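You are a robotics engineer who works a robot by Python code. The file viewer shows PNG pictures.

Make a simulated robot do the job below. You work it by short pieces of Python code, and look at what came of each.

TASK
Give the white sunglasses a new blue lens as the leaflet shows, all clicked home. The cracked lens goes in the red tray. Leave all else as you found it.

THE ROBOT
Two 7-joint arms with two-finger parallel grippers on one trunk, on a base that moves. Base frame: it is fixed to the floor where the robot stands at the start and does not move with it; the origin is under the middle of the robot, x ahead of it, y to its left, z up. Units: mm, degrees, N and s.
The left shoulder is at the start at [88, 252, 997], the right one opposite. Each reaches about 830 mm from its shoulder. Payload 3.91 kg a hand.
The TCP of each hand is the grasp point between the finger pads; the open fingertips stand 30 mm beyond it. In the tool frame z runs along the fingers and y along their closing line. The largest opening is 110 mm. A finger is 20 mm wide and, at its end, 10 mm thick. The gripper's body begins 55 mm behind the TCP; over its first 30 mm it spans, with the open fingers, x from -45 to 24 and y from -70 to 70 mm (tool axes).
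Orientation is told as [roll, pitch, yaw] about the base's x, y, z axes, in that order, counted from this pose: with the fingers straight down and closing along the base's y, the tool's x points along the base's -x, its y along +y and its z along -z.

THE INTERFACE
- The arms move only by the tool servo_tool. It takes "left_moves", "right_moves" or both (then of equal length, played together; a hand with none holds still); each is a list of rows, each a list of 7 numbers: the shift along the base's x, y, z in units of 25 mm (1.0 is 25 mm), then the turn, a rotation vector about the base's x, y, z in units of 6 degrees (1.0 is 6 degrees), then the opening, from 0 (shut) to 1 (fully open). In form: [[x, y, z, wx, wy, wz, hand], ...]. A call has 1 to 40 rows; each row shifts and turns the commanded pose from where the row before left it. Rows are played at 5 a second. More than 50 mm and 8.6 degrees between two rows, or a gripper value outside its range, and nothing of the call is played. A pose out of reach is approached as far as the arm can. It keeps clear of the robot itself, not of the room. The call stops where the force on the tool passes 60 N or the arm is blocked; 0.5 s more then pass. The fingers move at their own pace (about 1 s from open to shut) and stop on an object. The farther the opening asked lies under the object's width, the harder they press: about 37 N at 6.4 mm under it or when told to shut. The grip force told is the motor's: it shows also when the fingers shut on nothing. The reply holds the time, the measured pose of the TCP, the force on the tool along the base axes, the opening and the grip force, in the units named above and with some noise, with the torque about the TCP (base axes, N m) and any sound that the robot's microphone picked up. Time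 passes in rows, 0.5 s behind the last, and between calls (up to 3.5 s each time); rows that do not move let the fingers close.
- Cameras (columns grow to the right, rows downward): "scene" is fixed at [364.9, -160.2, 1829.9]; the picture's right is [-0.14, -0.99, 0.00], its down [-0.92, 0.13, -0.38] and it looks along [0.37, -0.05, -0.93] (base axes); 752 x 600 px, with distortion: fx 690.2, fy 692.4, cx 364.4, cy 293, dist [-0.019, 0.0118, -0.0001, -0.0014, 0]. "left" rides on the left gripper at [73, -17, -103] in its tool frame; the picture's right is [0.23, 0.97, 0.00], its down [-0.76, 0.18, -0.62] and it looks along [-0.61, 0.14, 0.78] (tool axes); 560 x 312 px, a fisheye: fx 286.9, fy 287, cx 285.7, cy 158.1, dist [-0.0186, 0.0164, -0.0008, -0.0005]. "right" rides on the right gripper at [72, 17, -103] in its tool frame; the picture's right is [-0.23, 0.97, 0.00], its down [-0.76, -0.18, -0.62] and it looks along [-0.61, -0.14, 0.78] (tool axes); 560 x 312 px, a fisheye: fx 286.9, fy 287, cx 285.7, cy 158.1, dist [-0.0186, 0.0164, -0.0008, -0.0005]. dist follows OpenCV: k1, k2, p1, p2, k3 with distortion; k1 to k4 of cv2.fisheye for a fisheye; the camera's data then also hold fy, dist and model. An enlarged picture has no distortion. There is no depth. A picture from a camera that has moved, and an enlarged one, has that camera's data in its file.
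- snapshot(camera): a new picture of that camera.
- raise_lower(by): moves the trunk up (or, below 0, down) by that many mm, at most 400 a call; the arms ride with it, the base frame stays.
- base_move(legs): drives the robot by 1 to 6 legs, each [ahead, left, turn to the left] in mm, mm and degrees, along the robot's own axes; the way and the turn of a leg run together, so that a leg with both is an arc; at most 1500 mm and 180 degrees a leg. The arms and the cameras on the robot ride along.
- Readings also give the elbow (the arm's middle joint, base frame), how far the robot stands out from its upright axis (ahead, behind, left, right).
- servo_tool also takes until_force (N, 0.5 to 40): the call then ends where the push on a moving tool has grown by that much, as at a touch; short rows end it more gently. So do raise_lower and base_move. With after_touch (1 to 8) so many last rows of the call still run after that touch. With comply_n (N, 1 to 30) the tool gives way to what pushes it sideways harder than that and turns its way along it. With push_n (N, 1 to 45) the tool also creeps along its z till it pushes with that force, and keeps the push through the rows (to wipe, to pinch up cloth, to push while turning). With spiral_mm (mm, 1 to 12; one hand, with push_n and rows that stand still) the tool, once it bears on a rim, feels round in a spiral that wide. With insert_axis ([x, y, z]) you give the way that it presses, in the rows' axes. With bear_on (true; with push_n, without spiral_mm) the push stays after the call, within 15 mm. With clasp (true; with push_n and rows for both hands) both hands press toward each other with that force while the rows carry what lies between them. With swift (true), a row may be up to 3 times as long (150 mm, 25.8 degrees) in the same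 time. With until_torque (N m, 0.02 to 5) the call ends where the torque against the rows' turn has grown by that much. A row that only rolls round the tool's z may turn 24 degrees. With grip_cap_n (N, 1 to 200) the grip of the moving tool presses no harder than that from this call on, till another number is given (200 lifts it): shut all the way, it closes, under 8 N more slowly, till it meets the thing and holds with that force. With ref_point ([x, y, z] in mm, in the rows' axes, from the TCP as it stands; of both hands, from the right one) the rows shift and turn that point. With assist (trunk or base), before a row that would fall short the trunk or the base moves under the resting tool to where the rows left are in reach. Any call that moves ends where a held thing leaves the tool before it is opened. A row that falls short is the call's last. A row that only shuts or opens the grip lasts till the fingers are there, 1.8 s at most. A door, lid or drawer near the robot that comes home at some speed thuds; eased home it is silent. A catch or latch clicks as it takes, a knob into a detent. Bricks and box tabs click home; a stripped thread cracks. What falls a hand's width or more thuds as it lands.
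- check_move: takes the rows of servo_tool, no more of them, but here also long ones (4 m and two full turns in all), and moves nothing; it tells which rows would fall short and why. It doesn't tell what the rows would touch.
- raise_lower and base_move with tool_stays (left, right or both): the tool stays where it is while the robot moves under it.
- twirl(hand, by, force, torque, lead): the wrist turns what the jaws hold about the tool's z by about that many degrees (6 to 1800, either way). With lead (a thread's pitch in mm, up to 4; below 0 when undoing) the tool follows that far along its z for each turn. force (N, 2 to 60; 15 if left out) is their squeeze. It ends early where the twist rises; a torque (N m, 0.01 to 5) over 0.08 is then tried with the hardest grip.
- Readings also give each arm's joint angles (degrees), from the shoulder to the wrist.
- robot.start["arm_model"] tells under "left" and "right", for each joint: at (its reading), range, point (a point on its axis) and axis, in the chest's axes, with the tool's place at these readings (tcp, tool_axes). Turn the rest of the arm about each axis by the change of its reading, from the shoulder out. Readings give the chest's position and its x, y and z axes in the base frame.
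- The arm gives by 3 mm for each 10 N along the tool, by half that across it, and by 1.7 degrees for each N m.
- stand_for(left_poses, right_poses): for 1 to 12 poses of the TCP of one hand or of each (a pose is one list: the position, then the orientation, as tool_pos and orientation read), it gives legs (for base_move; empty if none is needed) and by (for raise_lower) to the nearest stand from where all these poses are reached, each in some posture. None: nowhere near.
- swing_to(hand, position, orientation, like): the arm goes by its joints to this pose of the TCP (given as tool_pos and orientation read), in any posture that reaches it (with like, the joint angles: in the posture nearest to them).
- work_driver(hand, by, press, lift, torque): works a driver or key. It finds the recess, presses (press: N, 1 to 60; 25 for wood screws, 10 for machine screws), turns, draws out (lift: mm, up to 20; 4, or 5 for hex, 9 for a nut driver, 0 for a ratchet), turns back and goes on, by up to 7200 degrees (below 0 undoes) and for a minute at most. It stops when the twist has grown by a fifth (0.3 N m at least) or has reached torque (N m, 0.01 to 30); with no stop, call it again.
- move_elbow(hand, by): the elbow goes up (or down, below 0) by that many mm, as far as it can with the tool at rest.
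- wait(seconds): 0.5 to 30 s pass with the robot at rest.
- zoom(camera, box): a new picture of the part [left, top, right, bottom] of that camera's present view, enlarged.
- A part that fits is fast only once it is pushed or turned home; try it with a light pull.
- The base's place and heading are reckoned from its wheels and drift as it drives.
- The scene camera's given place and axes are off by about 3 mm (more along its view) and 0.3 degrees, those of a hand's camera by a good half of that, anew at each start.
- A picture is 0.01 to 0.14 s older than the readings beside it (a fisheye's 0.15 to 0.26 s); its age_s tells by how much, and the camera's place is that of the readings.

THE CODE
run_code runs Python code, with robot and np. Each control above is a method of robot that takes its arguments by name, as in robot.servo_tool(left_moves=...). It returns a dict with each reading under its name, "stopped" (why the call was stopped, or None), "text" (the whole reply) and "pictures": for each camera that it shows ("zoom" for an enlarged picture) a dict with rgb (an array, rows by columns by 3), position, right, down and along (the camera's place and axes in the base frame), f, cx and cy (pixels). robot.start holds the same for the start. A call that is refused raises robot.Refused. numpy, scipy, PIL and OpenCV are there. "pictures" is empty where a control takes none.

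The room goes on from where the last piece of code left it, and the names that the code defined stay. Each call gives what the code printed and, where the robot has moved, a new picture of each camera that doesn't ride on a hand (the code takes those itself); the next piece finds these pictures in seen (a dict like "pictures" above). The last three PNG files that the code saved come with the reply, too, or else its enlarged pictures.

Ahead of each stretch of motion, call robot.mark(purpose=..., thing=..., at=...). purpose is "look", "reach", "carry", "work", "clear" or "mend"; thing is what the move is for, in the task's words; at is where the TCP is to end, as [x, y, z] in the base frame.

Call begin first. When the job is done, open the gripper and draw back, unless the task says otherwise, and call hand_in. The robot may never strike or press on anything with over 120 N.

Request:
begin()

```text
The code runs in /workdir/runs/start0.
time_s: 0.0
left_tool_pos: [431.1, -26.0, 1048.0]
left_orientation: [-0.1, 0.1, 0.2]
left_wrist_force: [0.2, -0.5, 0.6]
left_wrist_torque: [0.0, 0.0, -0.02]
left_gripper_width: 110.2
left_grasp_force: 0.0
left_joint angles: [141.5, 4.1, -65.6, 87.8, -73.8, 115.2, -89.1]
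left_elbow: [406.4, 248.9, 1099.3]
right_tool_pos: [325.0, -338.0, 1080.3]
right_orientation: [0.1, -0.2, 0.0]
right_wrist_force: [-1.1, -0.3, -0.3]
right_wrist_torque: [0.0, -0.04, 0.01]
right_gripper_width: 109.9
right_grasp_force: 0.1
right_joint angles: [43.1, 123.3, 29.9, 120.0, 138.1, -100.3, 41.8]
right_elbow: [90.2, -522.3, 1194.7]
trunk travel left (down, up): [-256.0, 259.0]
robot x, y, heading: [-1.3, 0.3, 0.2]
stands out: [493.0, 321.0, 321.0, 603.0]
chest position: [71.9, 0.1, 1008.9]
chest axes: [[0.8099, 0.0, -0.5866], [0.0, 1.0, 0.0], [0.5866, 0.0, 0.8099]]
at 0 s; pictures: scene
```

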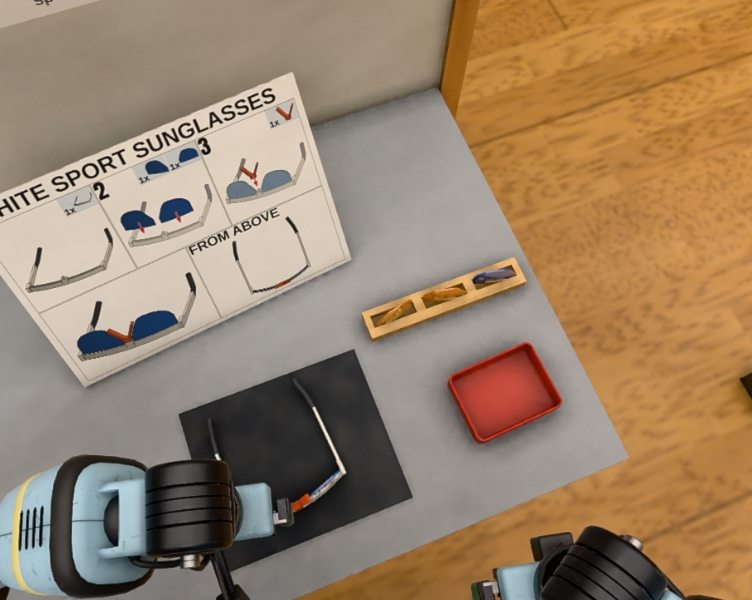

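```python
print(robot.start.keys())
print(robot.start['arm_model'])
from PIL import Image
def sv(p,name):
    Image.fromarray(p['rgb']).save(name)
z=robot.zoom(camera='scene',box=[0,60,360,400])['pictures']['zoom']; sv(z,'a.png'); print(z['rgb'].shape, {k:v for k,v in z.items() if k!='rgb'})
z=robot.zoom(camera='scene',box=[350,230,550,360])['pictures']['zoom']; sv(z,'b.png')
z=robot.zoom(camera='scene',box=[180,350,400,550])['pictures']['zoom']; sv(z,'c.png')
```

```text
dict_keys(['stopped', 'text', 'time_s', 'left_tool_pos', 'left_orientation', 'left_wrist_force', 'left_wrist_torque', 'left_gripper_width', 'left_grasp_force', 'left_joint angles', 'left_elbow', 'right_tool_pos', 'right_orientation', 'right_wrist_force', 'right_wrist_torque', 'right_gripper_width', 'right_grasp_force', 'right_joint angles', 'right_elbow', 'trunk travel left (down, up)', 'robot x, y, heading', 'stands out', 'chest position', 'chest axes', 'pictures', 'arm_model'])
{'left': {'at': [141.55, 4.09, -65.59, 87.85, -73.77, 115.16, -89.09], 'range': [[-66.0, 170.0], [-23.0, 147.0], [-147.0, 147.0], [2.0, 144.0], [-164.0, 164.0], [-115.0, 115.0], [-172.0, 172.0]], 'point': [[20.0, 182.0, 0.0], [20.0, 252.0, 0.0], [81.9, 259.1, 78.0], [217.9, 248.5, 269.2], [211.3, 162.7, 325.4], [157.1, -26.3, 395.8], [189.3, -26.3, 351.3]], 'axis': [[0.0, -1.0, 0.0], [-0.7831, 0.0, 0.6219], [-0.6203, -0.0714, -0.7811], [0.7314, -0.4123, -0.5432], [0.2597, 0.9049, -0.3371], [0.8098, -0.0139, 0.5866], [-0.5866, 0.0002, 0.8099]], 'slides': [False, False, False, False, False, False, False], 'tcp': [268.5, -26.4, 241.9], 'tool_axes': [[-0.8098, -0.0019, -0.5866], [-0.0014, 1.0, -0.0012], [0.5866, -0.0002, -0.8099]]}, 'right': {'at': [43.13, 123.27, 29.95, 120.04, 138.13, -100.35, 41.76], 'range': [[-66.0, 170.0], [-23.0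, 147.0], [-147.0, 147.0], [2.0, 144.0], [-164.0, 164.0], [-115.0, 115.0], [-172.0, 172.0]], 'point': [[20.0, -182.0, 0.0], [20.0, -252.0, 0.0], [-17.4, -335.5, 40.0], [-94.4, -522.0, 160.1], [-51.0, -475.2, 240.6], [51.0, -338.2, 361.0], [83.3, -338.2, 316.5]], 'axis': [[0.0, -1.0, 0.0], [-0.7298, 0.0, -0.6837], [-0.3751, -0.8361, 0.4003], [-0.8596, 0.4753, 0.1874], [0.4881, 0.6556, 0.5762], [0.5393, -0.7456, 0.3915], [0.5874, -0.0001, -0.8093]], 'slides': [False, False, False, False, False, False, False], 'tcp': [162.6, -338.3, 207.2], 'tool_axes': [[-0.8093, -0.0005, -0.5874], [-0.0004, 1.0, -0.0003], [0.5874, -0.0001, -0.8093]]}}
(599, 752, 3) {'position': array([ 364.9, -160.2, 1829.9]), 'right': array([-0.1364, -0.9907,  0.    ]), 'down': array([-0.9183,  0.1264, -0.375 ]), 'along': array([ 0.3715, -0.0512, -0.927 ]), 'f': 1215.1, 'cx': 689.8, 'cy': 410.6, 'age_s': 0.028}
at 0 s; pictures: a.png, b.png, c.png
```

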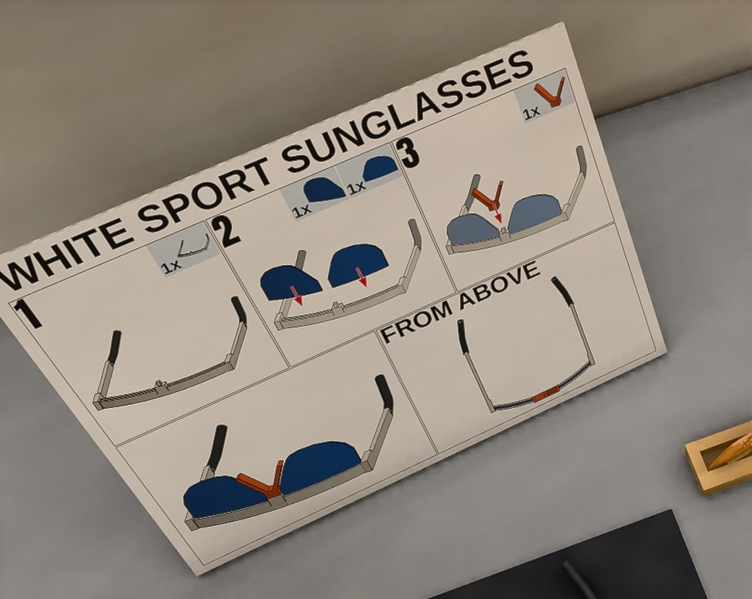

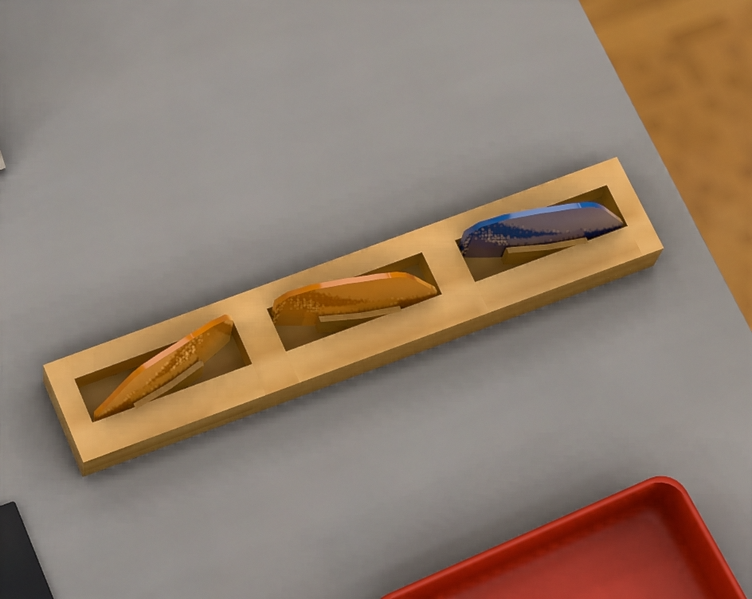

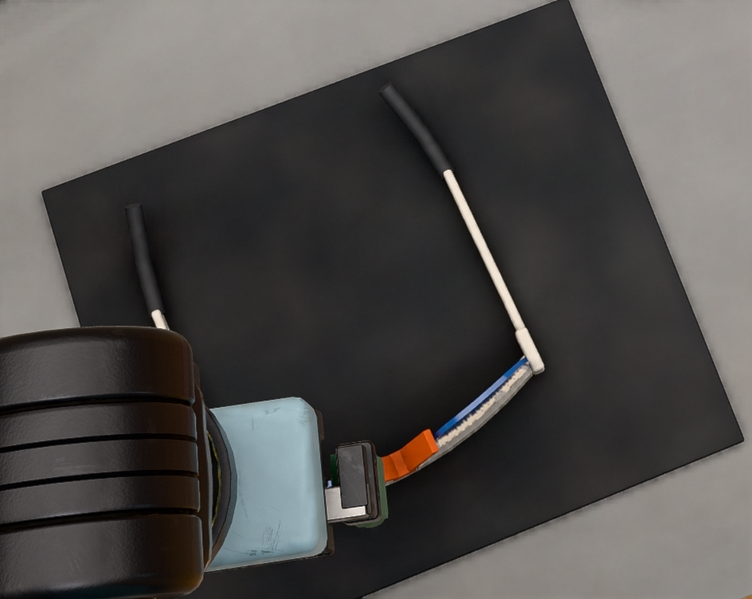

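```python
z=robot.zoom(camera='scene',box=[100,130,230,270])['pictures']['zoom']; sv(z,'a.png')
z=robot.zoom(camera='scene',box=[200,90,330,220])['pictures']['zoom']; sv(z,'b.png')
z=robot.zoom(camera='scene',box=[65,260,205,370])['pictures']['zoom']; sv(z,'c.png')
```

```text
at 0 s; pictures: a.png, b.png, c.png
```

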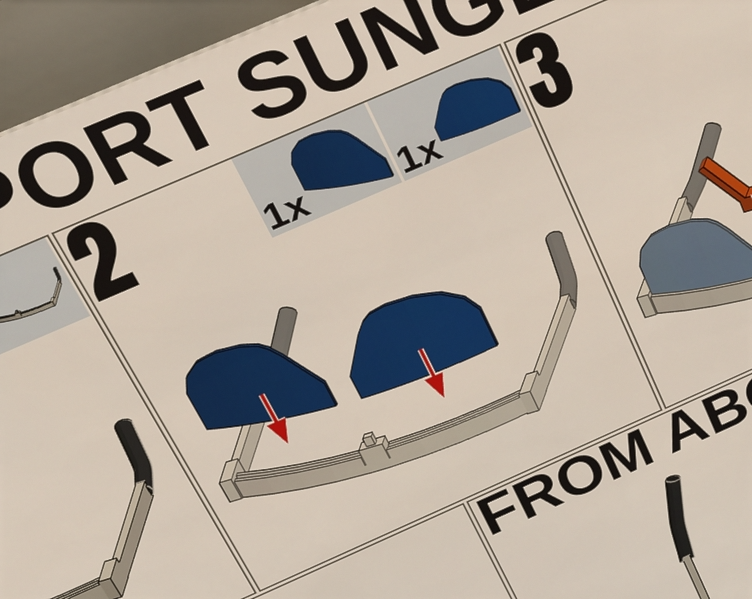

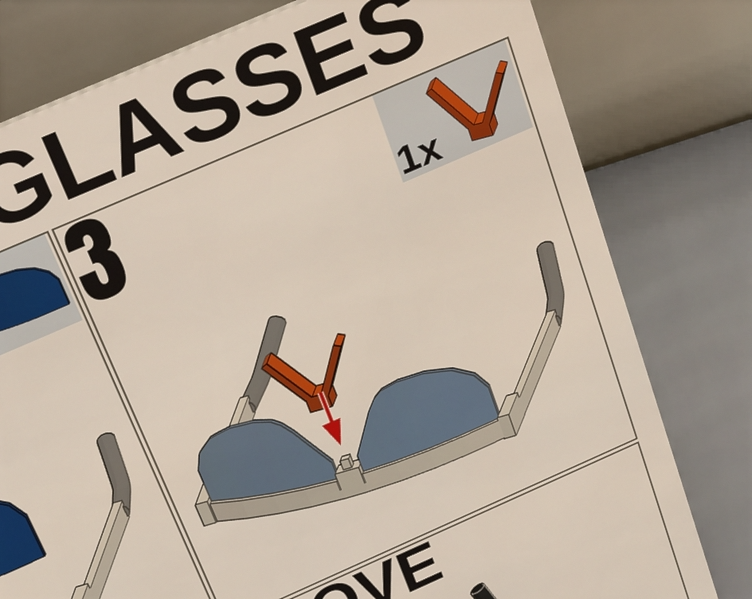

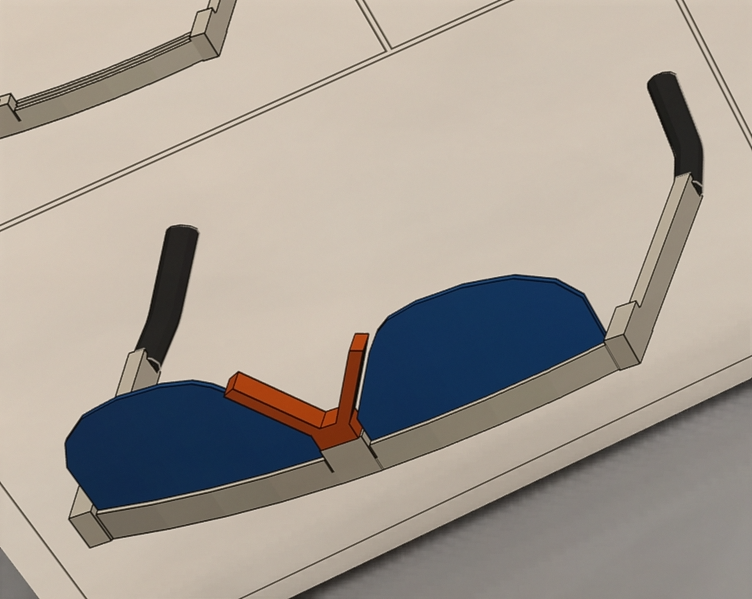

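```python
L0=robot.snapshot(camera='left')['pictures']['left']; sv(L0,'a.png');print({k:v for k,v in L0.items() if k!='rgb'})
R0=robot.snapshot(camera='right')['pictures']['right']; sv(R0,'b.png');print({k:v for k,v in R0.items() if k!='rgb'})
z=robot.zoom(camera='scene',box=[200,200,330,310])['pictures']['zoom']; sv(z,'c.png')
S0=robot.snapshot(camera='scene')['pictures']['scene'];print({k:v for k,v in S0.items() if k!='rgb'})
```

```text
{'position': array([ 359.4,  -42.9, 1150.6]), 'right': array([-2.290e-01,  9.734e-01,  6.000e-04]), 'down': array([0.7608, 0.1786, 0.6239]), 'along': array([ 0.6072,  0.1434, -0.7815]), 'f': 286.9, 'cx': 285.7, 'cy': 158.1, 'fy': 287.0, 'dist': array([-0.0186,  0.0164, -0.0008, -0.0005]), 'model': 'fisheye', 'age_s': 0.23}
{'position': array([ 253. , -321.9, 1182.9]), 'right': array([ 0.2262,  0.9741, -0.0014]), 'down': array([ 0.7611, -0.1758,  0.6243]), 'along': array([ 0.6079, -0.1423, -0.7812]), 'f': 286.9, 'cx': 285.7, 'cy': 158.1, 'fy': 287.0, 'dist': array([-0.0186,  0.0164, -0.0008, -0.0005]), 'model': 'fisheye', 'age_s': 0.217}
{'position': array([ 364.9, -160.2, 1829.9]), 'right': array([-0.1364, -0.9907,  0.    ]), 'down': array([-0.9183,  0.1264, -0.375 ]), 'along': array([ 0.3715, -0.0512, -0.927 ]), 'f': 690.2, 'cx': 364.4, 'cy': 293.0, 'fy': 692.4, 'dist': array([-0.019 ,  0.0118, -0.0001, -0.0014,  0.    ]), 'model': 'radial', 'age_s': 0.028}
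at 0 s; pictures: a.png, b.png, c.png
```

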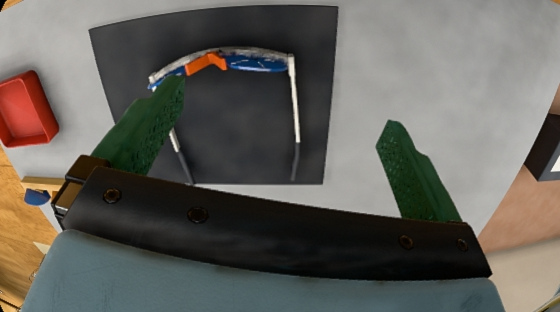

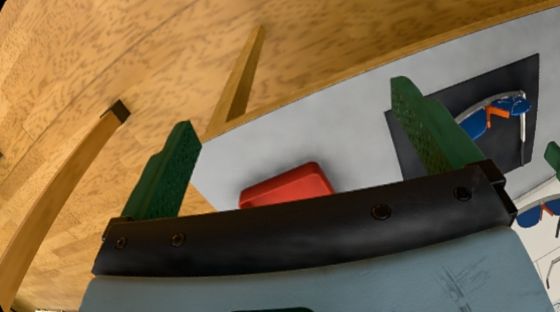

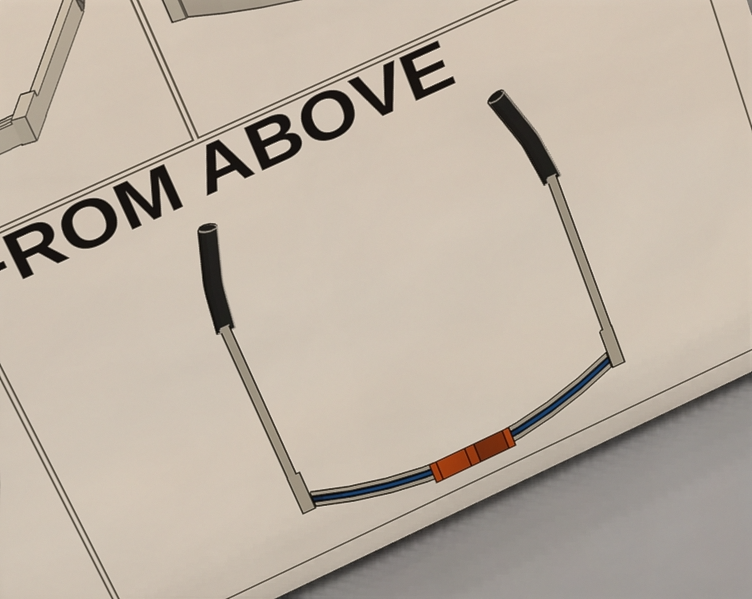

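```python
ZL0=robot.zoom(camera='left',box=[135,20,315,120])['pictures']['zoom']; sv(ZL0,'a.png');print(ZL0['rgb'].shape,{k:v for k,v in ZL0.items() if k!='rgb'})
ZR0=robot.zoom(camera='right',box=[440,70,550,160])['pictures']['zoom']; sv(ZR0,'b.png');print(ZR0['rgb'].shape,{k:v for k,v in ZR0.items() if k!='rgb'})
ZS0=robot.zoom(camera='scene',box=[270,440,370,520])['pictures']['zoom']; sv(ZS0,'c.png');print(ZS0['rgb'].shape,{k:v for k,v in ZS0.items() if k!='rgb'})
```

```text
(560, 560, 3) {'position': array([ 359.4,  -42.9, 1150.6]), 'right': array([-2.290e-01,  9.734e-01,  6.000e-04]), 'down': array([0.7608, 0.1786, 0.6239]), 'along': array([ 0.6072,  0.1434, -0.7815]), 'f': 742.9, 'cx': 476.7, 'cy': 548.0, 'age_s': 0.23}
(560, 560, 3) {'position': array([ 253. , -321.9, 1182.9]), 'right': array([ 0.2262,  0.9741, -0.0014]), 'down': array([ 0.7611, -0.1758,  0.6243]), 'along': array([ 0.6079, -0.1423, -0.7812]), 'f': 700.3, 'cx': -419.9, 'cy': 439.7, 'age_s': 0.217}
(599, 752, 3) {'position': array([ 364.9, -160.2, 1829.9]), 'right': array([-0.1364, -0.9907,  0.    ]), 'down': array([-0.9183,  0.1264, -0.375 ]), 'along': array([ 0.3715, -0.0512, -0.927 ]), 'f': 5160.4, 'cx': 707.7, 'cy': -1096.4, 'age_s': 0.028}
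at 0 s; pictures: a.png, b.png, c.png
```

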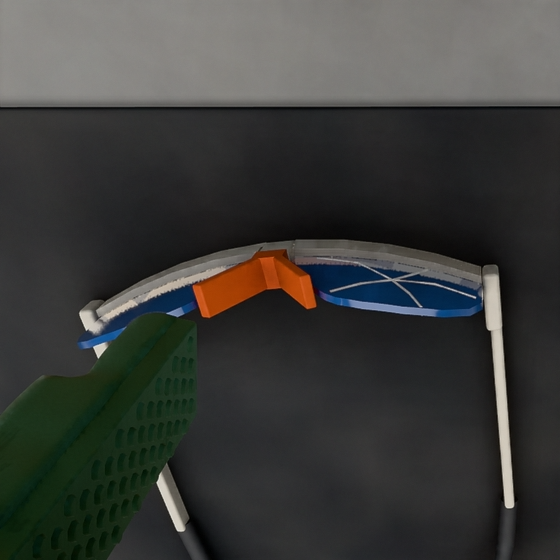

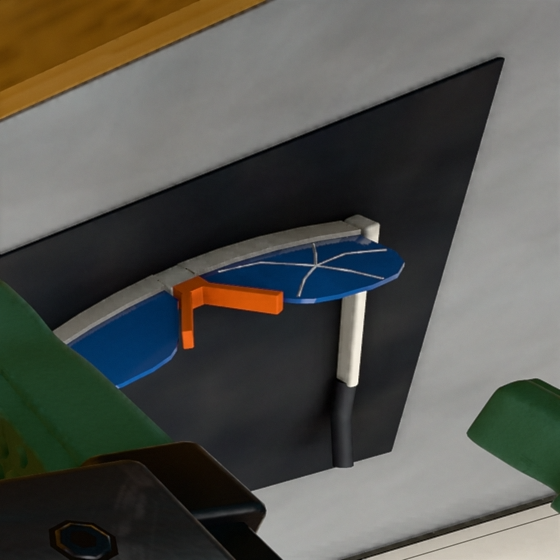

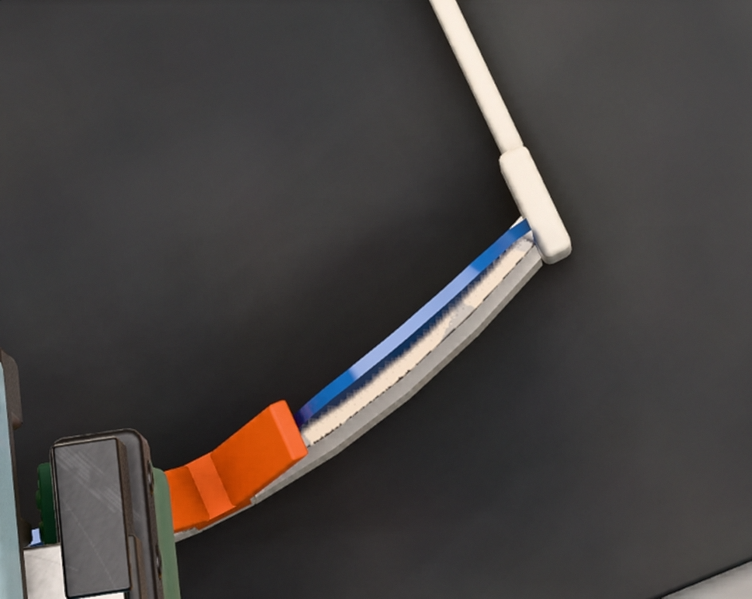

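```python
import cv2
from scipy.spatial.transform import Rotation as Rot
np.set_printoptions(precision=2,suppress=True,linewidth=150)
def ray(p,u,v):
    f=p['f'];fy=p.get('fy',f)
    if 'dist' in p and p.get('model')=='fisheye':
        K=np.array([[f,0,p['cx']],[0,fy,p['cy']],[0,0,1.]])
        x,y=cv2.fisheye.undistortPoints(np.array([[[u,v]]],float),K,np.array(p['dist'],float))[0,0]
    elif 'dist' in p:
        K=np.array([[f,0,p['cx']],[0,fy,p['cy']],[0,0,1.]])
        x,y=cv2.undistortPoints(np.array([[[u,v]]],float),K,np.array(p['dist'],float))[0,0]
    else:
        x=(u-p['cx'])/f;y=(v-p['cy'])/fy
    d=np.array(p['along'])+x*np.array(p['right'])+y*np.array(p['down'])
    return np.array(p['position'],float),d/np.linalg.norm(d)
def proj(p,X):
    X=np.atleast_2d(np.array(X,float))-p['position']
    c=np.stack([X@p['right'],X@p['down'],X@p['along']],1)
    f=p['f'];fy=p.get('fy',f)
    K=np.array([[f,0,p['cx']],[0,fy,p['cy']],[0,0,1.]])
    if 'dist' in p and p.get('model')=='fisheye':
        return cv2.fisheye.projectPoints(c[None],np.zeros(3),np.zeros(3),K,np.array(p['dist'],float))[0][0]
    if 'dist' in p:
        return cv2.projectPoints(c,np.zeros(3),np.zeros(3),K,np.array(p['dist'],float))[0][:,0]
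    return np.stack([c[:,0]/c[:,2]*f+p['cx'],c[:,1]/c[:,2]*fy+p['cy']],1)
def tri(*obs):
    A=np.zeros((3,3));b=np.zeros(3);rs=[]
    for p,u,v in obs:
        o,d=ray(p,u,v);M=np.eye(3)-np.outer(d,d);A+=M;b+=M@o;rs.append((o,M))
    X=np.linalg.solve(A,b)
    return X,[round(float(np.linalg.norm(M@(X-o))),2) for o,M in rs]
def onz(p,u,v,z):
    o,d=ray(p,u,v);return o+d*(z-o[2])/d[2]
print('nose tip L',tri((ZL0,310,305),(ZR0,281,303)))
print('nose tip R',tri((ZL0,201,300),(ZR0,188,345),(ZS0,290,431)))
print('hinge L',tri((ZL0,490,267),(ZR0,372,225)))
print('hinge R',tri((ZL0,87,312),(ZS0,556,250)))
print('temple L end white',tri((ZL0,509,505),(ZR0,351,385),(S0,218,456)))
print('mat corner far right',tri((S0,354,350),(L0,147,181)))
print('mat corner near right',tri((S0,412,497),(L0,89,29),(R0,384,111)))
print('mat corner far left',tri((S0,179,414),(L0,324,183),(ZR0,392,451)))
print('mat corner near left',tri((L0,338,6),(ZR0,503,58)))
print('table corner',tri((S0,628,456),(R0,190,160)))
z=robot.zoom(camera='scene',box=[0,0,150,100])['pictures']['zoom']; sv(z,'a.png')
z=robot.zoom(camera='left',box=[440,60,560,312])['pictures']['zoom']; sv(z,'b.png')
ZL0r=robot.zoom(camera='left',box=[10,165,70,220])['pictures']['zoom']; sv(ZL0r,'c.png')
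```

```text
nose tip L (array([451.87, -73.04, 923.48]), [1.86, 1.86])
nose tip R (array([ 460.85, -104.69,  924.92]), [2.12, 1.21, 2.45])
hinge L (array([440.3 , -19.44, 892.11]), [0.8, 0.8])
hinge R (array([ 487.04, -151.6 ,  896.51]), [2.1, 2.1])
temple L end white (array([536.4 ,  14.03, 887.67]), [0.96, 0.57, 1.28])
mat corner far right (array([ 665.8 , -183.44,  868.18]), [3.22, 3.22])
mat corner near right (array([ 445.75, -238.74,  878.9 ]), [3.89, 2.59, 2.02])
mat corner far left (array([602.18,  67.17, 876.88]), [0.47, 0.8, 0.43])
mat corner near left (array([385.01,  12.45, 879.55]), [0.67, 0.67])
table corner (array([ 464.5 , -526.48,  873.68]), [11.74, 11.74])
at 0 s; pictures: a.png, b.png, c.png
```

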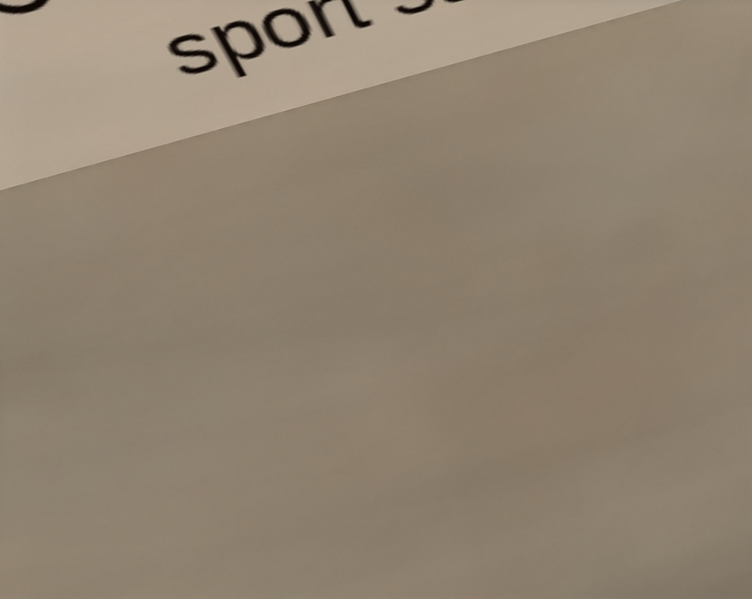

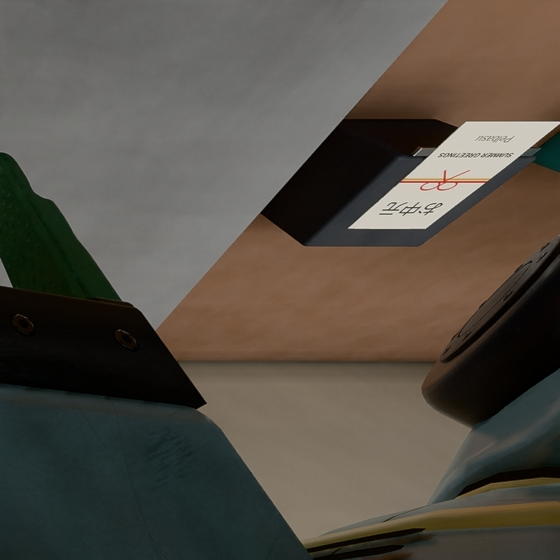

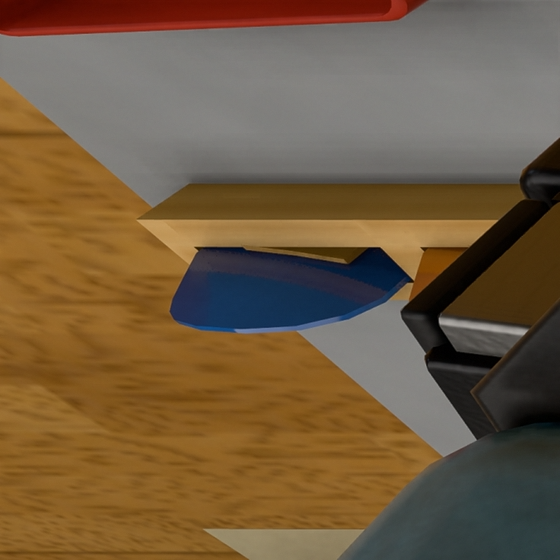

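```python
def zm(cam,box,name=None):
    z=robot.zoom(camera=cam,box=[int(round(b)) for b in box])['pictures']['zoom']
    if name: sv(z,name)
    return z
def up(p,name,s=2,grid=None):
    im=cv2.resize(p['rgb'],None,fx=s,fy=s,interpolation=cv2.INTER_CUBIC)
    Image.fromarray(im).save(name)
ZL1=zm('left',[178,38,238,88]); up(ZL1,'a.png')
ZL2=zm('left',[220,35,305,90]); up(ZL2,'b.png')
ZR1=zm('right',[478,85,535,135]); up(ZR1,'c.png')
for z in (ZL1,ZL2,ZR1): print(z['f'],z['cx'],z['cy'])
```

```text
2089.1 901.0 1035.8
1738.4 434.2 897.5
1290.6 -1033.4 575.3
at 0 s; pictures: a.png, b.png, c.png
```

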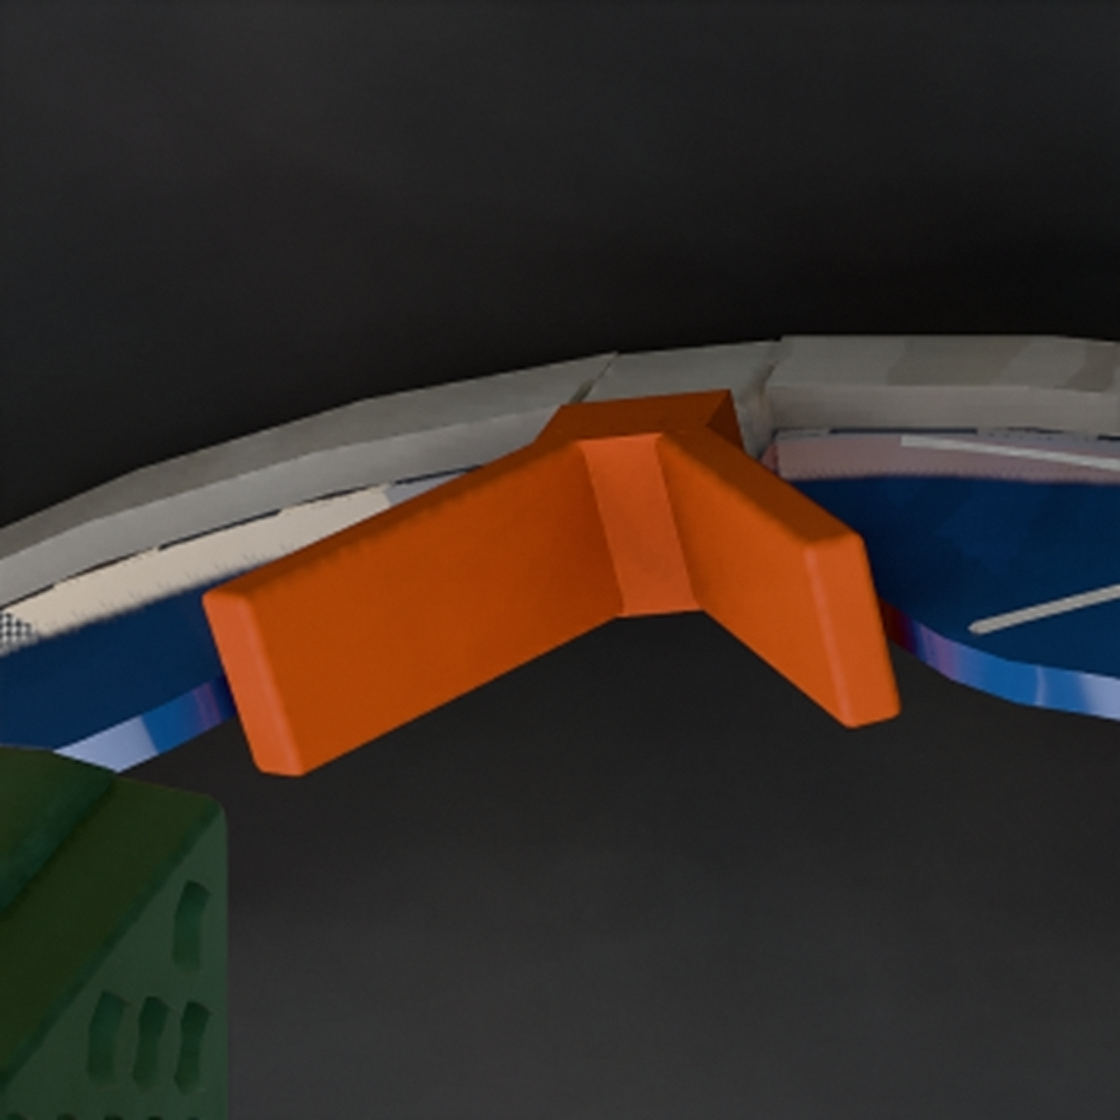

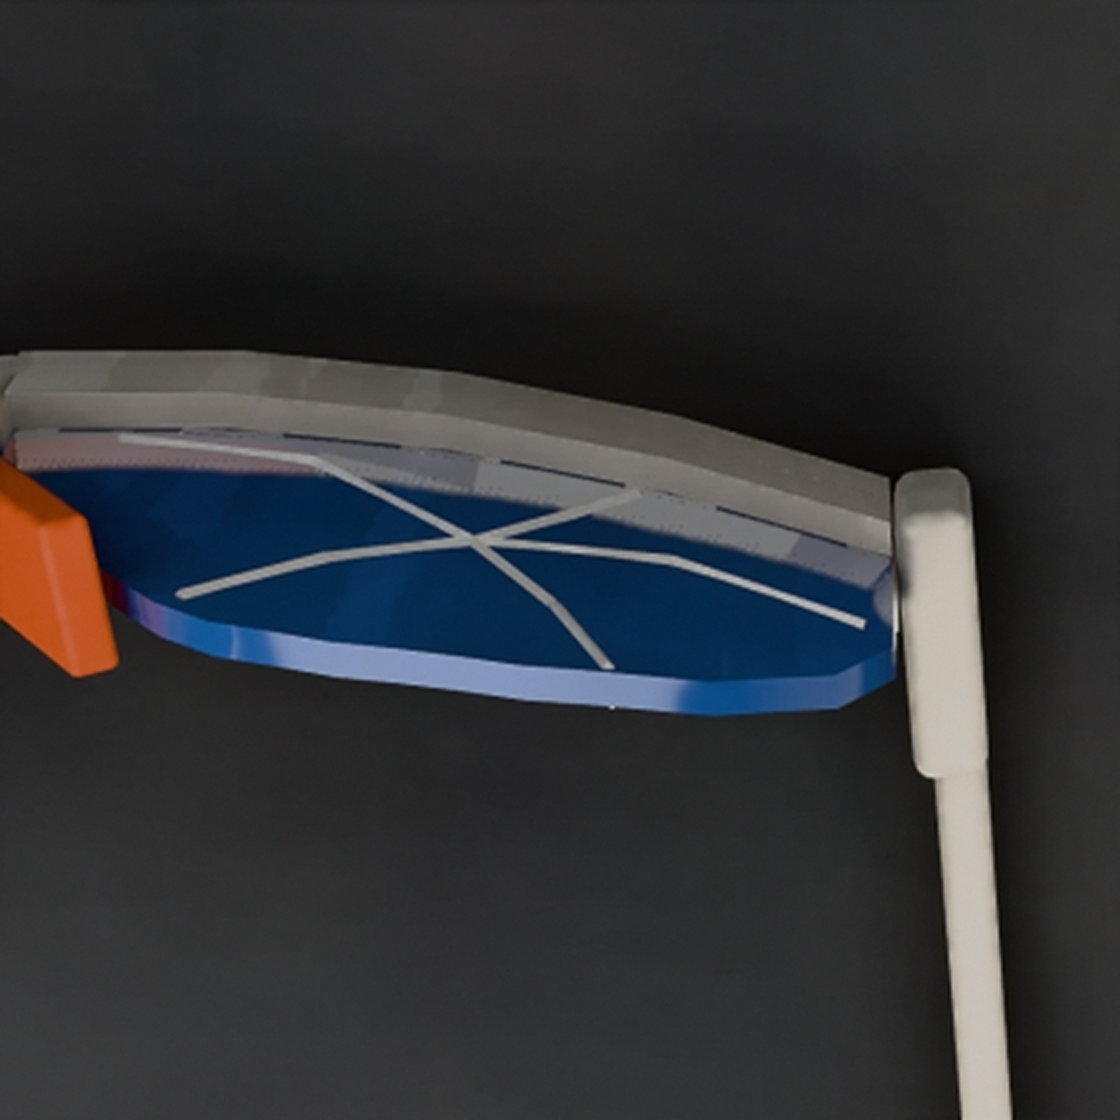

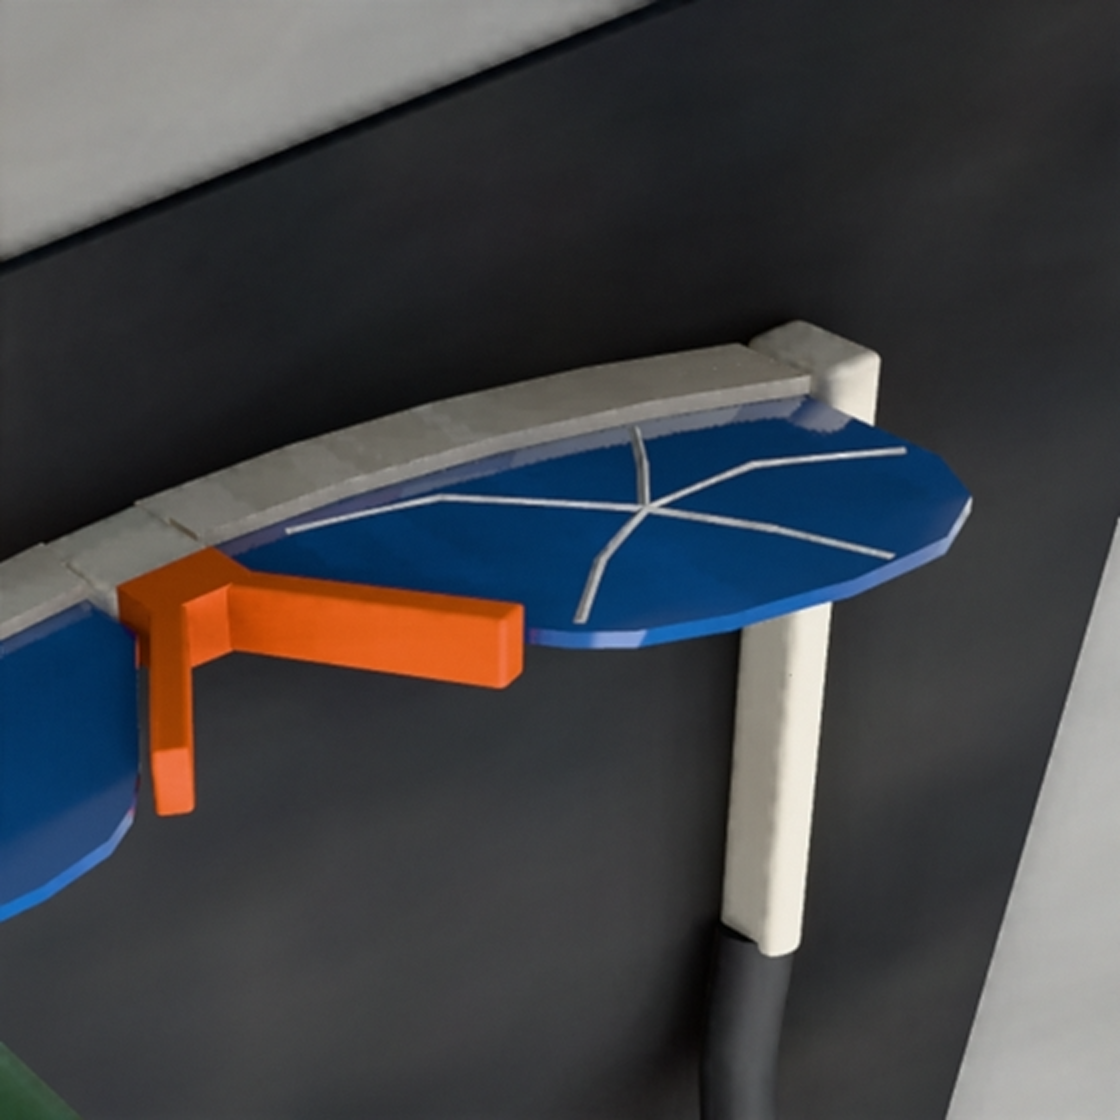

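```python
def h(p,u,v,s=2): return (p,(u+.5)/s-.5,(v+.5)/s-.5)
pts={
'crack c':(h(ZL2,476,541),h(ZR1,647,508)),
'crack 1':(h(ZL2,120,438),h(ZR1,287,530)),
'crack 2':(h(ZL2,178,596),h(ZR1,580,622)),
'crack 3':(h(ZL2,609,667),h(ZR1,892,555)),
'crack 4':(h(ZL2,864,625),h(ZR1,905,451)),
'crack 5':(h(ZL2,640,493),h(ZR1,637,427)),
'nose base FL':(h(ZL1,730,390),h(ZR1,211,547)),
'nose base FR':(h(ZL1,561,406),h(ZR1,118,587)),
'nose crotch FL':(h(ZL1,660,434),h(ZR1,230,584)),
'nose crotch FR':(h(ZL1,579,441),h(ZR1,186,603)),
'nose crotch BL':(h(ZL1,699,608),h(ZR1,231,650)),
'tipL F out':(h(ZL1,862,534),h(ZR1,523,604)),
'tipL B out':(h(ZL1,901,714),h(ZR1,522,672)),
'tipL B in':(h(ZL1,847,728),h(ZR1,505,689)),
'tipR F out':(h(ZL1,203,596),h(ZR1,154,750)),
'tipR B out':(h(ZL1,259,772),h(ZR1,159,815)),
'tipR B in':(h(ZL1,302,776),h(ZR1,194,812)),
'bar bottom in L':(h(ZL1,781,336),h(ZR1,135,500)),
'bar bottom in R':(h(ZL1,617,352),h(ZR1,45,542)),
'bar bottom out L':(h(ZL2,889,478),h(ZR1,741,344)),
'bar top out L':(h(ZL2,889,522),h(ZR1,810,377)),
'bar top in L':(h(ZL1,768,389),h(ZR1,195,537)),
'hinge top out F':(h(ZL2,972,515),h(ZR1,880,356)),
}
P={}
for k,o in pts.items():
    P[k],r=tri(*o);print(k,P[k],r)
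print('rack blue top',onz(S0,495,270,920),onz(S0,495,270,930))
for uv in [(448,380),(528,342),(564,404),(480,444)]: print('tray',onz(S0,*uv,902))
for uv in [(362,312),(515,257),(526,281),(371,335)]: print('rack',onz(S0,*uv,895))
for uv in [(628,456),(220,599),(439,88)]: print('table',onz(S0,*uv,877))
```

```text
crack c [445.75 -50.33 907.59] [0.21, 0.21]
crack 1 [449.42 -76.97 893.03] [0.28, 0.28]
crack 2 [447.77 -68.17 924.02] [0.32, 0.32]
crack 3 [445.48 -39.91 925.31] [0.31, 0.31]
crack 4 [446.14 -22.59 905.33] [0.18, 0.18]
crack 5 [445.34 -39.68 891.36] [0.17, 0.17]
nose base FL [448.19 -86.95 895.19] [0.16, 0.16]
nose base FR [451.24 -96.55 895.5 ] [0.22, 0.22]
nose crotch FL [448.92 -89.39 902.64] [0.25, 0.25]
nose crotch FR [450.3  -93.88 902.86] [0.26, 0.26]
nose crotch BL [458.54 -86.5  902.58] [0.3, 0.3]
tipL F out [444.22 -74.59 923.47] [0.22, 0.22]
tipL B out [453.52 -71.56 923.53] [0.29, 0.29]
tipL B in [454.26 -74.15 925.15] [0.33, 0.33]
tipR F out [ 455.26 -108.84  923.78] [0.55, 0.55]
tipR B out [ 464.61 -105.84  923.93] [0.47, 0.47]
tipR B in [ 463.79 -103.19  925.31] [0.34, 0.34]
bar bottom in L [448.96 -86.5  880.97] [0.34, 0.34]
bar bottom in R [452.15 -96.27 881.49] [0.27, 0.27]
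bar bottom out L [443.58 -21.28 880.47] [0.1, 0.1]
bar top out L [443.72 -21.32 890.14] [0.06, 0.06]
bar top in L [449.28 -85.54 890.65] [0.07, 0.07]
hinge top out F [441.74 -15.64 891.2 ] [0.2, 0.2]
rack blue top [ 739.19 -402.11  920.  ] [ 735.07 -399.45  930.  ]
tray [ 592.99 -308.27  902.  ]
tray [ 631.51 -430.3   902.  ]
tray [ 538.1  -459.39  902.  ]
tray [ 500.96 -334.88  902.  ]
rack [ 710.79 -204.37  895.  ]
rack [ 766.17 -442.84  895.  ]
rack [ 725.9  -450.49  895.  ]
rack [ 674.47 -212.38  895.  ]
table [ 460.55 -537.04  877.  ]
table [358.67  25.01 877.  ]
table [1099.81 -389.31  877.  ]
at 0 s; pictures: none, as the robot has not moved
```

```python
R_HOME=np.diag([-1.,1,-1])
def Rrpy(o): return Rot.from_euler('xyz',o,degrees=True).as_matrix()@R_HOME
def rpy(R): return Rot.from_matrix(R@R_HOME.T).as_euler('xyz',degrees=True)
def Rz(a): return Rot.from_euler('z',a,degrees=True).as_matrix()
def pose(tip,o):
    R=Rrpy(o);return [float(x) for x in list(np.array(tip)-30*R[:,2])+list(o)]
RP=[pose([454.5,-90.3,897],[0,0,108]),pose([480,-195,883],[0,0,108]),pose([737,-400,905],[0,0,87]),pose([737,-400,960],[0,0,87]),pose([446,-50,905],[0,0,95])]
LP=[pose([446,-42,900],[0,35,-85]),pose([560,-375,905],[0,45,-60])]
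print(LP,Rrpy(LP[0][3:]))
print(robot.stand_for(right_poses=RP)['text'])
print(robot.stand_for(left_poses=LP)['text'])
print(robot.stand_for(left_poses=LP,right_poses=RP)['text'])
RP2=[p[:5]+[p[5]-180] for p in RP]
print(robot.stand_for(right_poses=RP2)['text'])
```

```text
[[447.4997144099819, -59.141814145298085, 924.5745613286698, 0.0, 35.0, -85.0], [570.6066017177982, -393.37117307087385, 926.2132034355964, 0.0, 45.0, -60.0]] [[-0.07  1.   -0.05]
 [ 0.82  0.09  0.57]
 [ 0.57 -0.   -0.82]]
legs: [[150.0, -75.0, 0.0]]
by: 100.0
legs: [[150.0, -525.0, 0.0]]
by: 0.0
legs: None
by: None
legs: [[150.0, -75.0, 0.0]]
by: 100.0
at 0 s; pictures: scene
```

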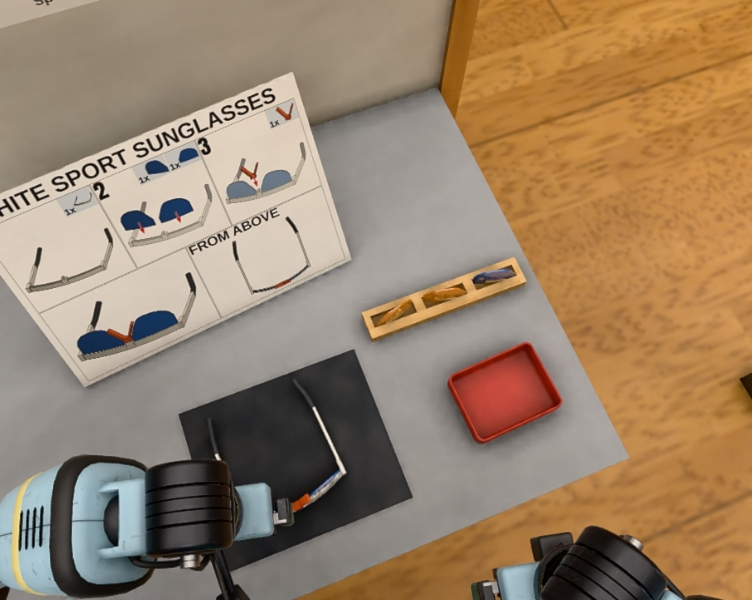

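```python
from scipy.optimize import least_squares
AM=robot.start['arm_model']
def fk(side,q,full=False):
    m=AM[side];T=np.eye(4);pts=[]
    for i in range(7):
        a=np.array(m['axis'][i]);p=np.array(m['point'][i])
        pts.append(T[:3,:3]@p+T[:3,3])
        R=Rot.from_rotvec(a/np.linalg.norm(a)*np.radians(q[i]-m['at'][i])).as_matrix()
        A=np.eye(4);A[:3,:3]=R;A[:3,3]=p-R@p;T=T@A
    tcp=T[:3,:3]@np.array(m['tcp'])+T[:3,3];Rt=T[:3,:3]@np.array(m['tool_axes']).T
    return (tcp,Rt,np.array(pts)) if full else (tcp,Rt)
st=robot.start
Cp=np.array(st['chest position']);CR=np.array(st['chest axes']).T
for s in ('left','right'):
    t,R,pp=fk(s,st[s+'_joint angles'],True);print(Cp+CR@t,rpy(CR@R));print(pp@CR.T+Cp)
LP=[pose([446,-42,900],[0,-35,-85]),pose([560,-375,905],[0,-45,-60])]
print(robot.stand_for(left_poses=LP)['text'])
print(robot.stand_for(left_poses=LP,right_poses=RP)['text'])
print(robot.stand_for(left_poses=LP[:1],right_poses=[RP[0],RP[1],RP[4]])['text'])
```

```text
[ 431.64  -26.09 1047.03] [0.02 0.04 0.17]
[[  88.1   182.1   997.17]
 [  88.1   252.1   997.17]
 [ 184.01  259.22 1023.95]
 [ 406.38  248.66 1098.82]
 [ 434.15  162.89 1148.19]
 [ 431.84  -26.1  1237.02]
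 [ 431.78  -26.07 1182.09]]
[ 325.5  -338.31 1081.23] [ 0.01 -0.06 -0.07]
[[  88.1  -181.9   997.17]
 [  88.1  -251.9   997.17]
 [  81.29 -335.37 1051.55]
 [  89.46 -521.81 1194.06]
 [ 171.92 -475.09 1233.72]
 [ 325.32 -338.24 1271.25]
 [ 325.38 -338.23 1216.27]]
legs: [[75.0, -150.0, 0.0]]
by: 0.0
legs: [[150.0, -150.0, 0.0], [0.0, 0.0, 15.0]]
by: 200.0
legs: [[-75.0, 0.0, 0.0]]
by: 0.0
at 0 s; pictures: scene
```

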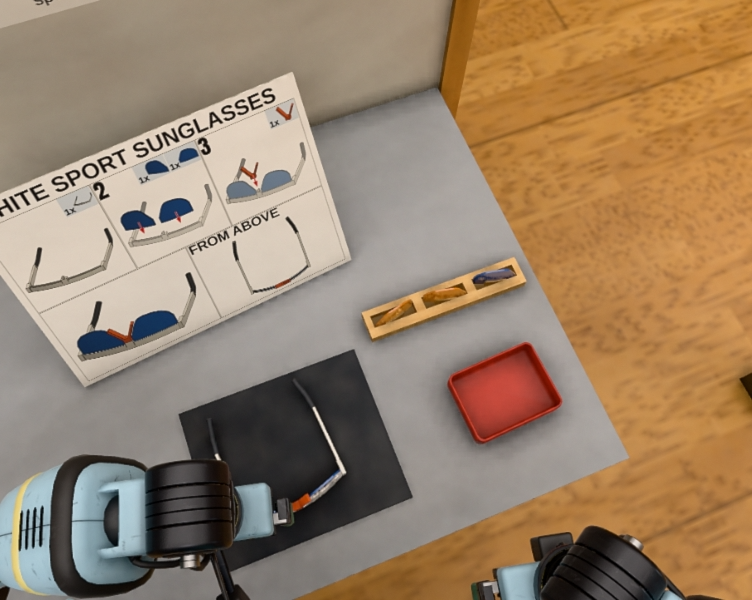

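```python
def sf(l=None,r=None):
    kw={}
    if l: kw['left_poses']=l
    if r: kw['right_poses']=r
    o=robot.stand_for(**kw);return o['legs'],o['by']
for p in RP: print('R',np.round(p),sf(r=[p]))
for p in RP2: print('R',np.round(p),sf(r=[p]))
for p in LP: print('L',np.round(p),sf(l=[p]))
def ik_all(side,pos,R,Cp,CR,n=40,seed=0):
    rng=np.random.default_rng(seed);lim=np.array(AM[side]['range'])
    pc=CR.T@(np.array(pos)-Cp);Rc=CR.T@R;out=[]
    for k in range(n):
        q0=rng.uniform(lim[:,0],lim[:,1])
        def f(q):
            t,Rt=fk(side,q);return np.r_[(t-pc),Rot.from_matrix(Rt@Rc.T).as_rotvec()*300]
        s=least_squares(f,q0,bounds=(lim[:,0],lim[:,1]),max_nfev=60)
        if s.cost<0.5:
            el=Cp+CR@fk(side,s.x,True)[2][3]
            out.append((min(np.min(s.x-lim[:,0]),np.min(lim[:,1]-s.x)),s.x,el))
    return sorted(out,key=lambda a:-a[0])
for side,p in (('right',RP[0]),('right',RP[4]),('right',RP2[0]),('left',LP[0])):
    print(side,np.round(p))
    for m,q,el in ik_all(side,p[:3],Rrpy(p[3:]),Cp,CR,20)[:6]: print('  ',round(m),np.round(q),np.round(el))
```

```text
R [454. -90. 927.   0.   0. 108.] ([], 100.0)
R [ 480. -195.  913.    0.    0.  108.] ([], 0.0)
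R [ 737. -400.  935.    0.    0.   87.] ([[150.0, -150.0, 0.0]], 0.0)
R [ 737. -400.  990.    0.    0.   87.] ([[150.0, 0.0, 0.0], [0.0, 0.0, 15.0]], 0.0)
R [446. -50. 935.   0.   0.  95.] ([[-75.0, 0.0, 0.0]], 0.0)
R [454. -90. 927.   0.   0. -72.] ([], 100.0)
R [ 480. -195.  913.    0.    0.  -72.] ([], 0.0)
R [ 737. -400.  935.    0.    0.  -93.] ([[150.0, -150.0, 0.0]], 0.0)
R [ 737. -400.  990.    0.    0.  -93.] ([[150.0, 0.0, 0.0], [0.0, 0.0, 15.0]], 0.0)
R [446. -50. 935.   0.   0. -85.] ([[-75.0, 0.0, 0.0]], 0.0)
L [445. -25. 925.   0. -35. -85.] ([], 0.0)
L [ 549. -357.  926.    0.  -45.  -60.] ([[75.0, -150.0, 0.0]], 0.0)
right [454. -90. 927.   0.   0. 108.]
   10 [ 130.   28.  -74.  110.  100. -105.  -24.] [ 395. -380. 1030.]
   8 [128.  27. -72. 110. -81. 107. 156.] [ 397. -378. 1020.]
   2 [ 123.   25.  -65.  110.   96. -113.  -23.] [ 401. -369.  995.]
   1 [ 122.   25.  -64.  110.   95. -114.  -23.] [ 402. -367.  991.]
   0 [ 170.   23. -120.  110.  -54.   70.  141.] [ 327. -358. 1205.]
   0 [ 122.   24.  -63.  110.   95. -115.  -23.] [ 402. -365.  987.]
right [446. -50. 935.   0.   0.  95.]
   21 [149.  23. -93. 107. 112. -89. -12.] [ 383. -352. 1118.]
   21 [149.  23. -94. 107. 112. -89. -12.] [ 383. -352. 1119.]
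   7 [ 157.   22. -103.  107.  -63.   82.  165.] [ 367. -347. 1155.]
   6 [ 129.   20.  -71.  107.   99. -109.   -6.] [ 410. -339. 1023.]
   4 [ 127.   19.  -68.  107.   97. -111.   -6.] [ 411. -335. 1012.]
   3 [ 167.   18. -115.  107.  -54.   72.  159.] [ 340. -330. 1202.]
right [454. -90. 927.   0.   0. -72.]
   19 [151.  29. -98. 110. -68.  87. -29.] [ 367. -386. 1124.]
   19 [142.  29. -88. 110. 107. -94. 153.] [ 380. -388. 1085.]
   7 [ 163.   26. -112.  110.  -60.   76.  -35.] [ 344. -372. 1176.]
   4 [125.  26. -68. 110. -83. 111. -23.] [ 400. -372. 1004.]
   3 [ 124.   25.  -66.  110.   96. -112.  157.] [ 401. -370.  997.]
   2 [ 168.   24. -119.  110.  125.  -71.  142.] [ 331. -361. 1199.]
left [445. -25. 925.   0. -35. -85.]
   14 [  98.   12.  -43.  115.   76. -101.    1.] [391. 299. 863.]
   9 [  95.    8.  -40.  115.   73. -106.   -1.] [386. 282. 849.]
   6 [  93.    6.  -37.  115.   71. -109.   -2.] [382. 269. 839.]
   4 [  92.    4.  -36.  115.   69. -111.   -2.] [379. 261. 834.]
   3 [ 162.   24. -116.  115.  -55.   35.  169.] [ 348.  365. 1174.]
   0 [ 159.   26. -112.  115.  -60.   38.  172.] [ 356.  372. 1157.]
at 0 s; pictures: scene
```

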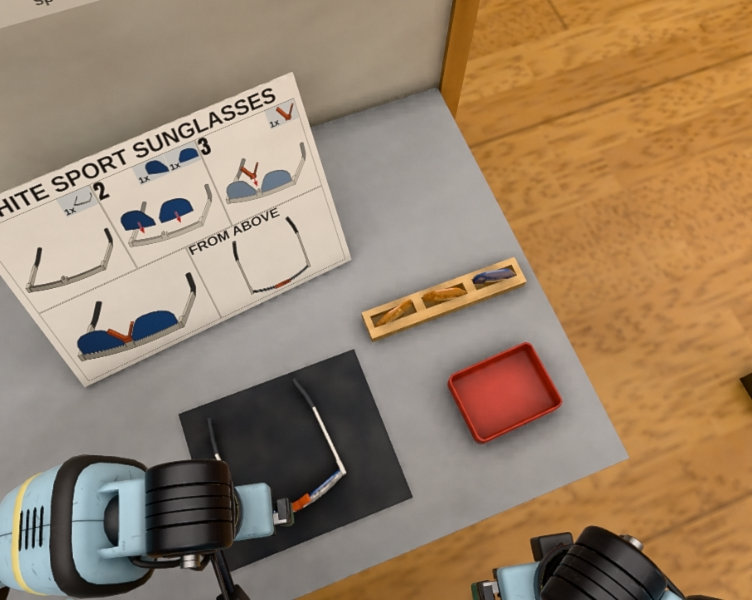

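```python
def show(o,keys=None):
    global last,Cp,CR
    last=o
    Cp=np.array(o['chest position']);CR=np.array(o['chest axes']).T
    print(o['text'])
robot.mark(purpose='reach',thing='white sunglasses',at=[445,-25,985])
o=robot.raise_lower(by=200,tool_stays='both');show(o)
```

```text
time_s: 3.6
left_tool_pos: [430.6, -26.4, 1045.7]
left_orientation: [-0.1, 0.2, 0.2]
left_wrist_force: [-0.1, 0.1, 0.3]
left_wrist_torque: [-0.01, 0.0, 0.02]
left_gripper_width: 110.2
left_grasp_force: 0.1
left_joint angles: [110.3, 9.3, -84.2, 94.7, -88.9, 95.8, -94.4]
left_elbow: [378.1, 279.0, 1200.4]
right_tool_pos: [325.9, -338.2, 1080.2]
right_orientation: [0.1, -0.1, 0.0]
right_wrist_force: [-0.6, 0.0, 0.9]
right_wrist_torque: [0.0, -0.03, -0.01]
right_gripper_width: 109.9
right_grasp_force: 0.1
right_joint angles: [8.1, 119.1, 15.1, 134.8, 112.0, -71.5, 48.0]
right_elbow: [106.5, -539.8, 1356.5]
trunk travel left (down, up): [-456.0, 59.0]
robot x, y, heading: [-1.3, 0.3, 0.2]
stands out: [481.0, 280.0, 332.0, 620.0]
chest position: [26.4, 0.1, 1204.7]
chest axes: [[0.9406, 0.0, -0.3396], [0.0, 1.0, 0.0], [0.3396, 0.0, 0.9406]]
at 4 s; pictures: scene
```

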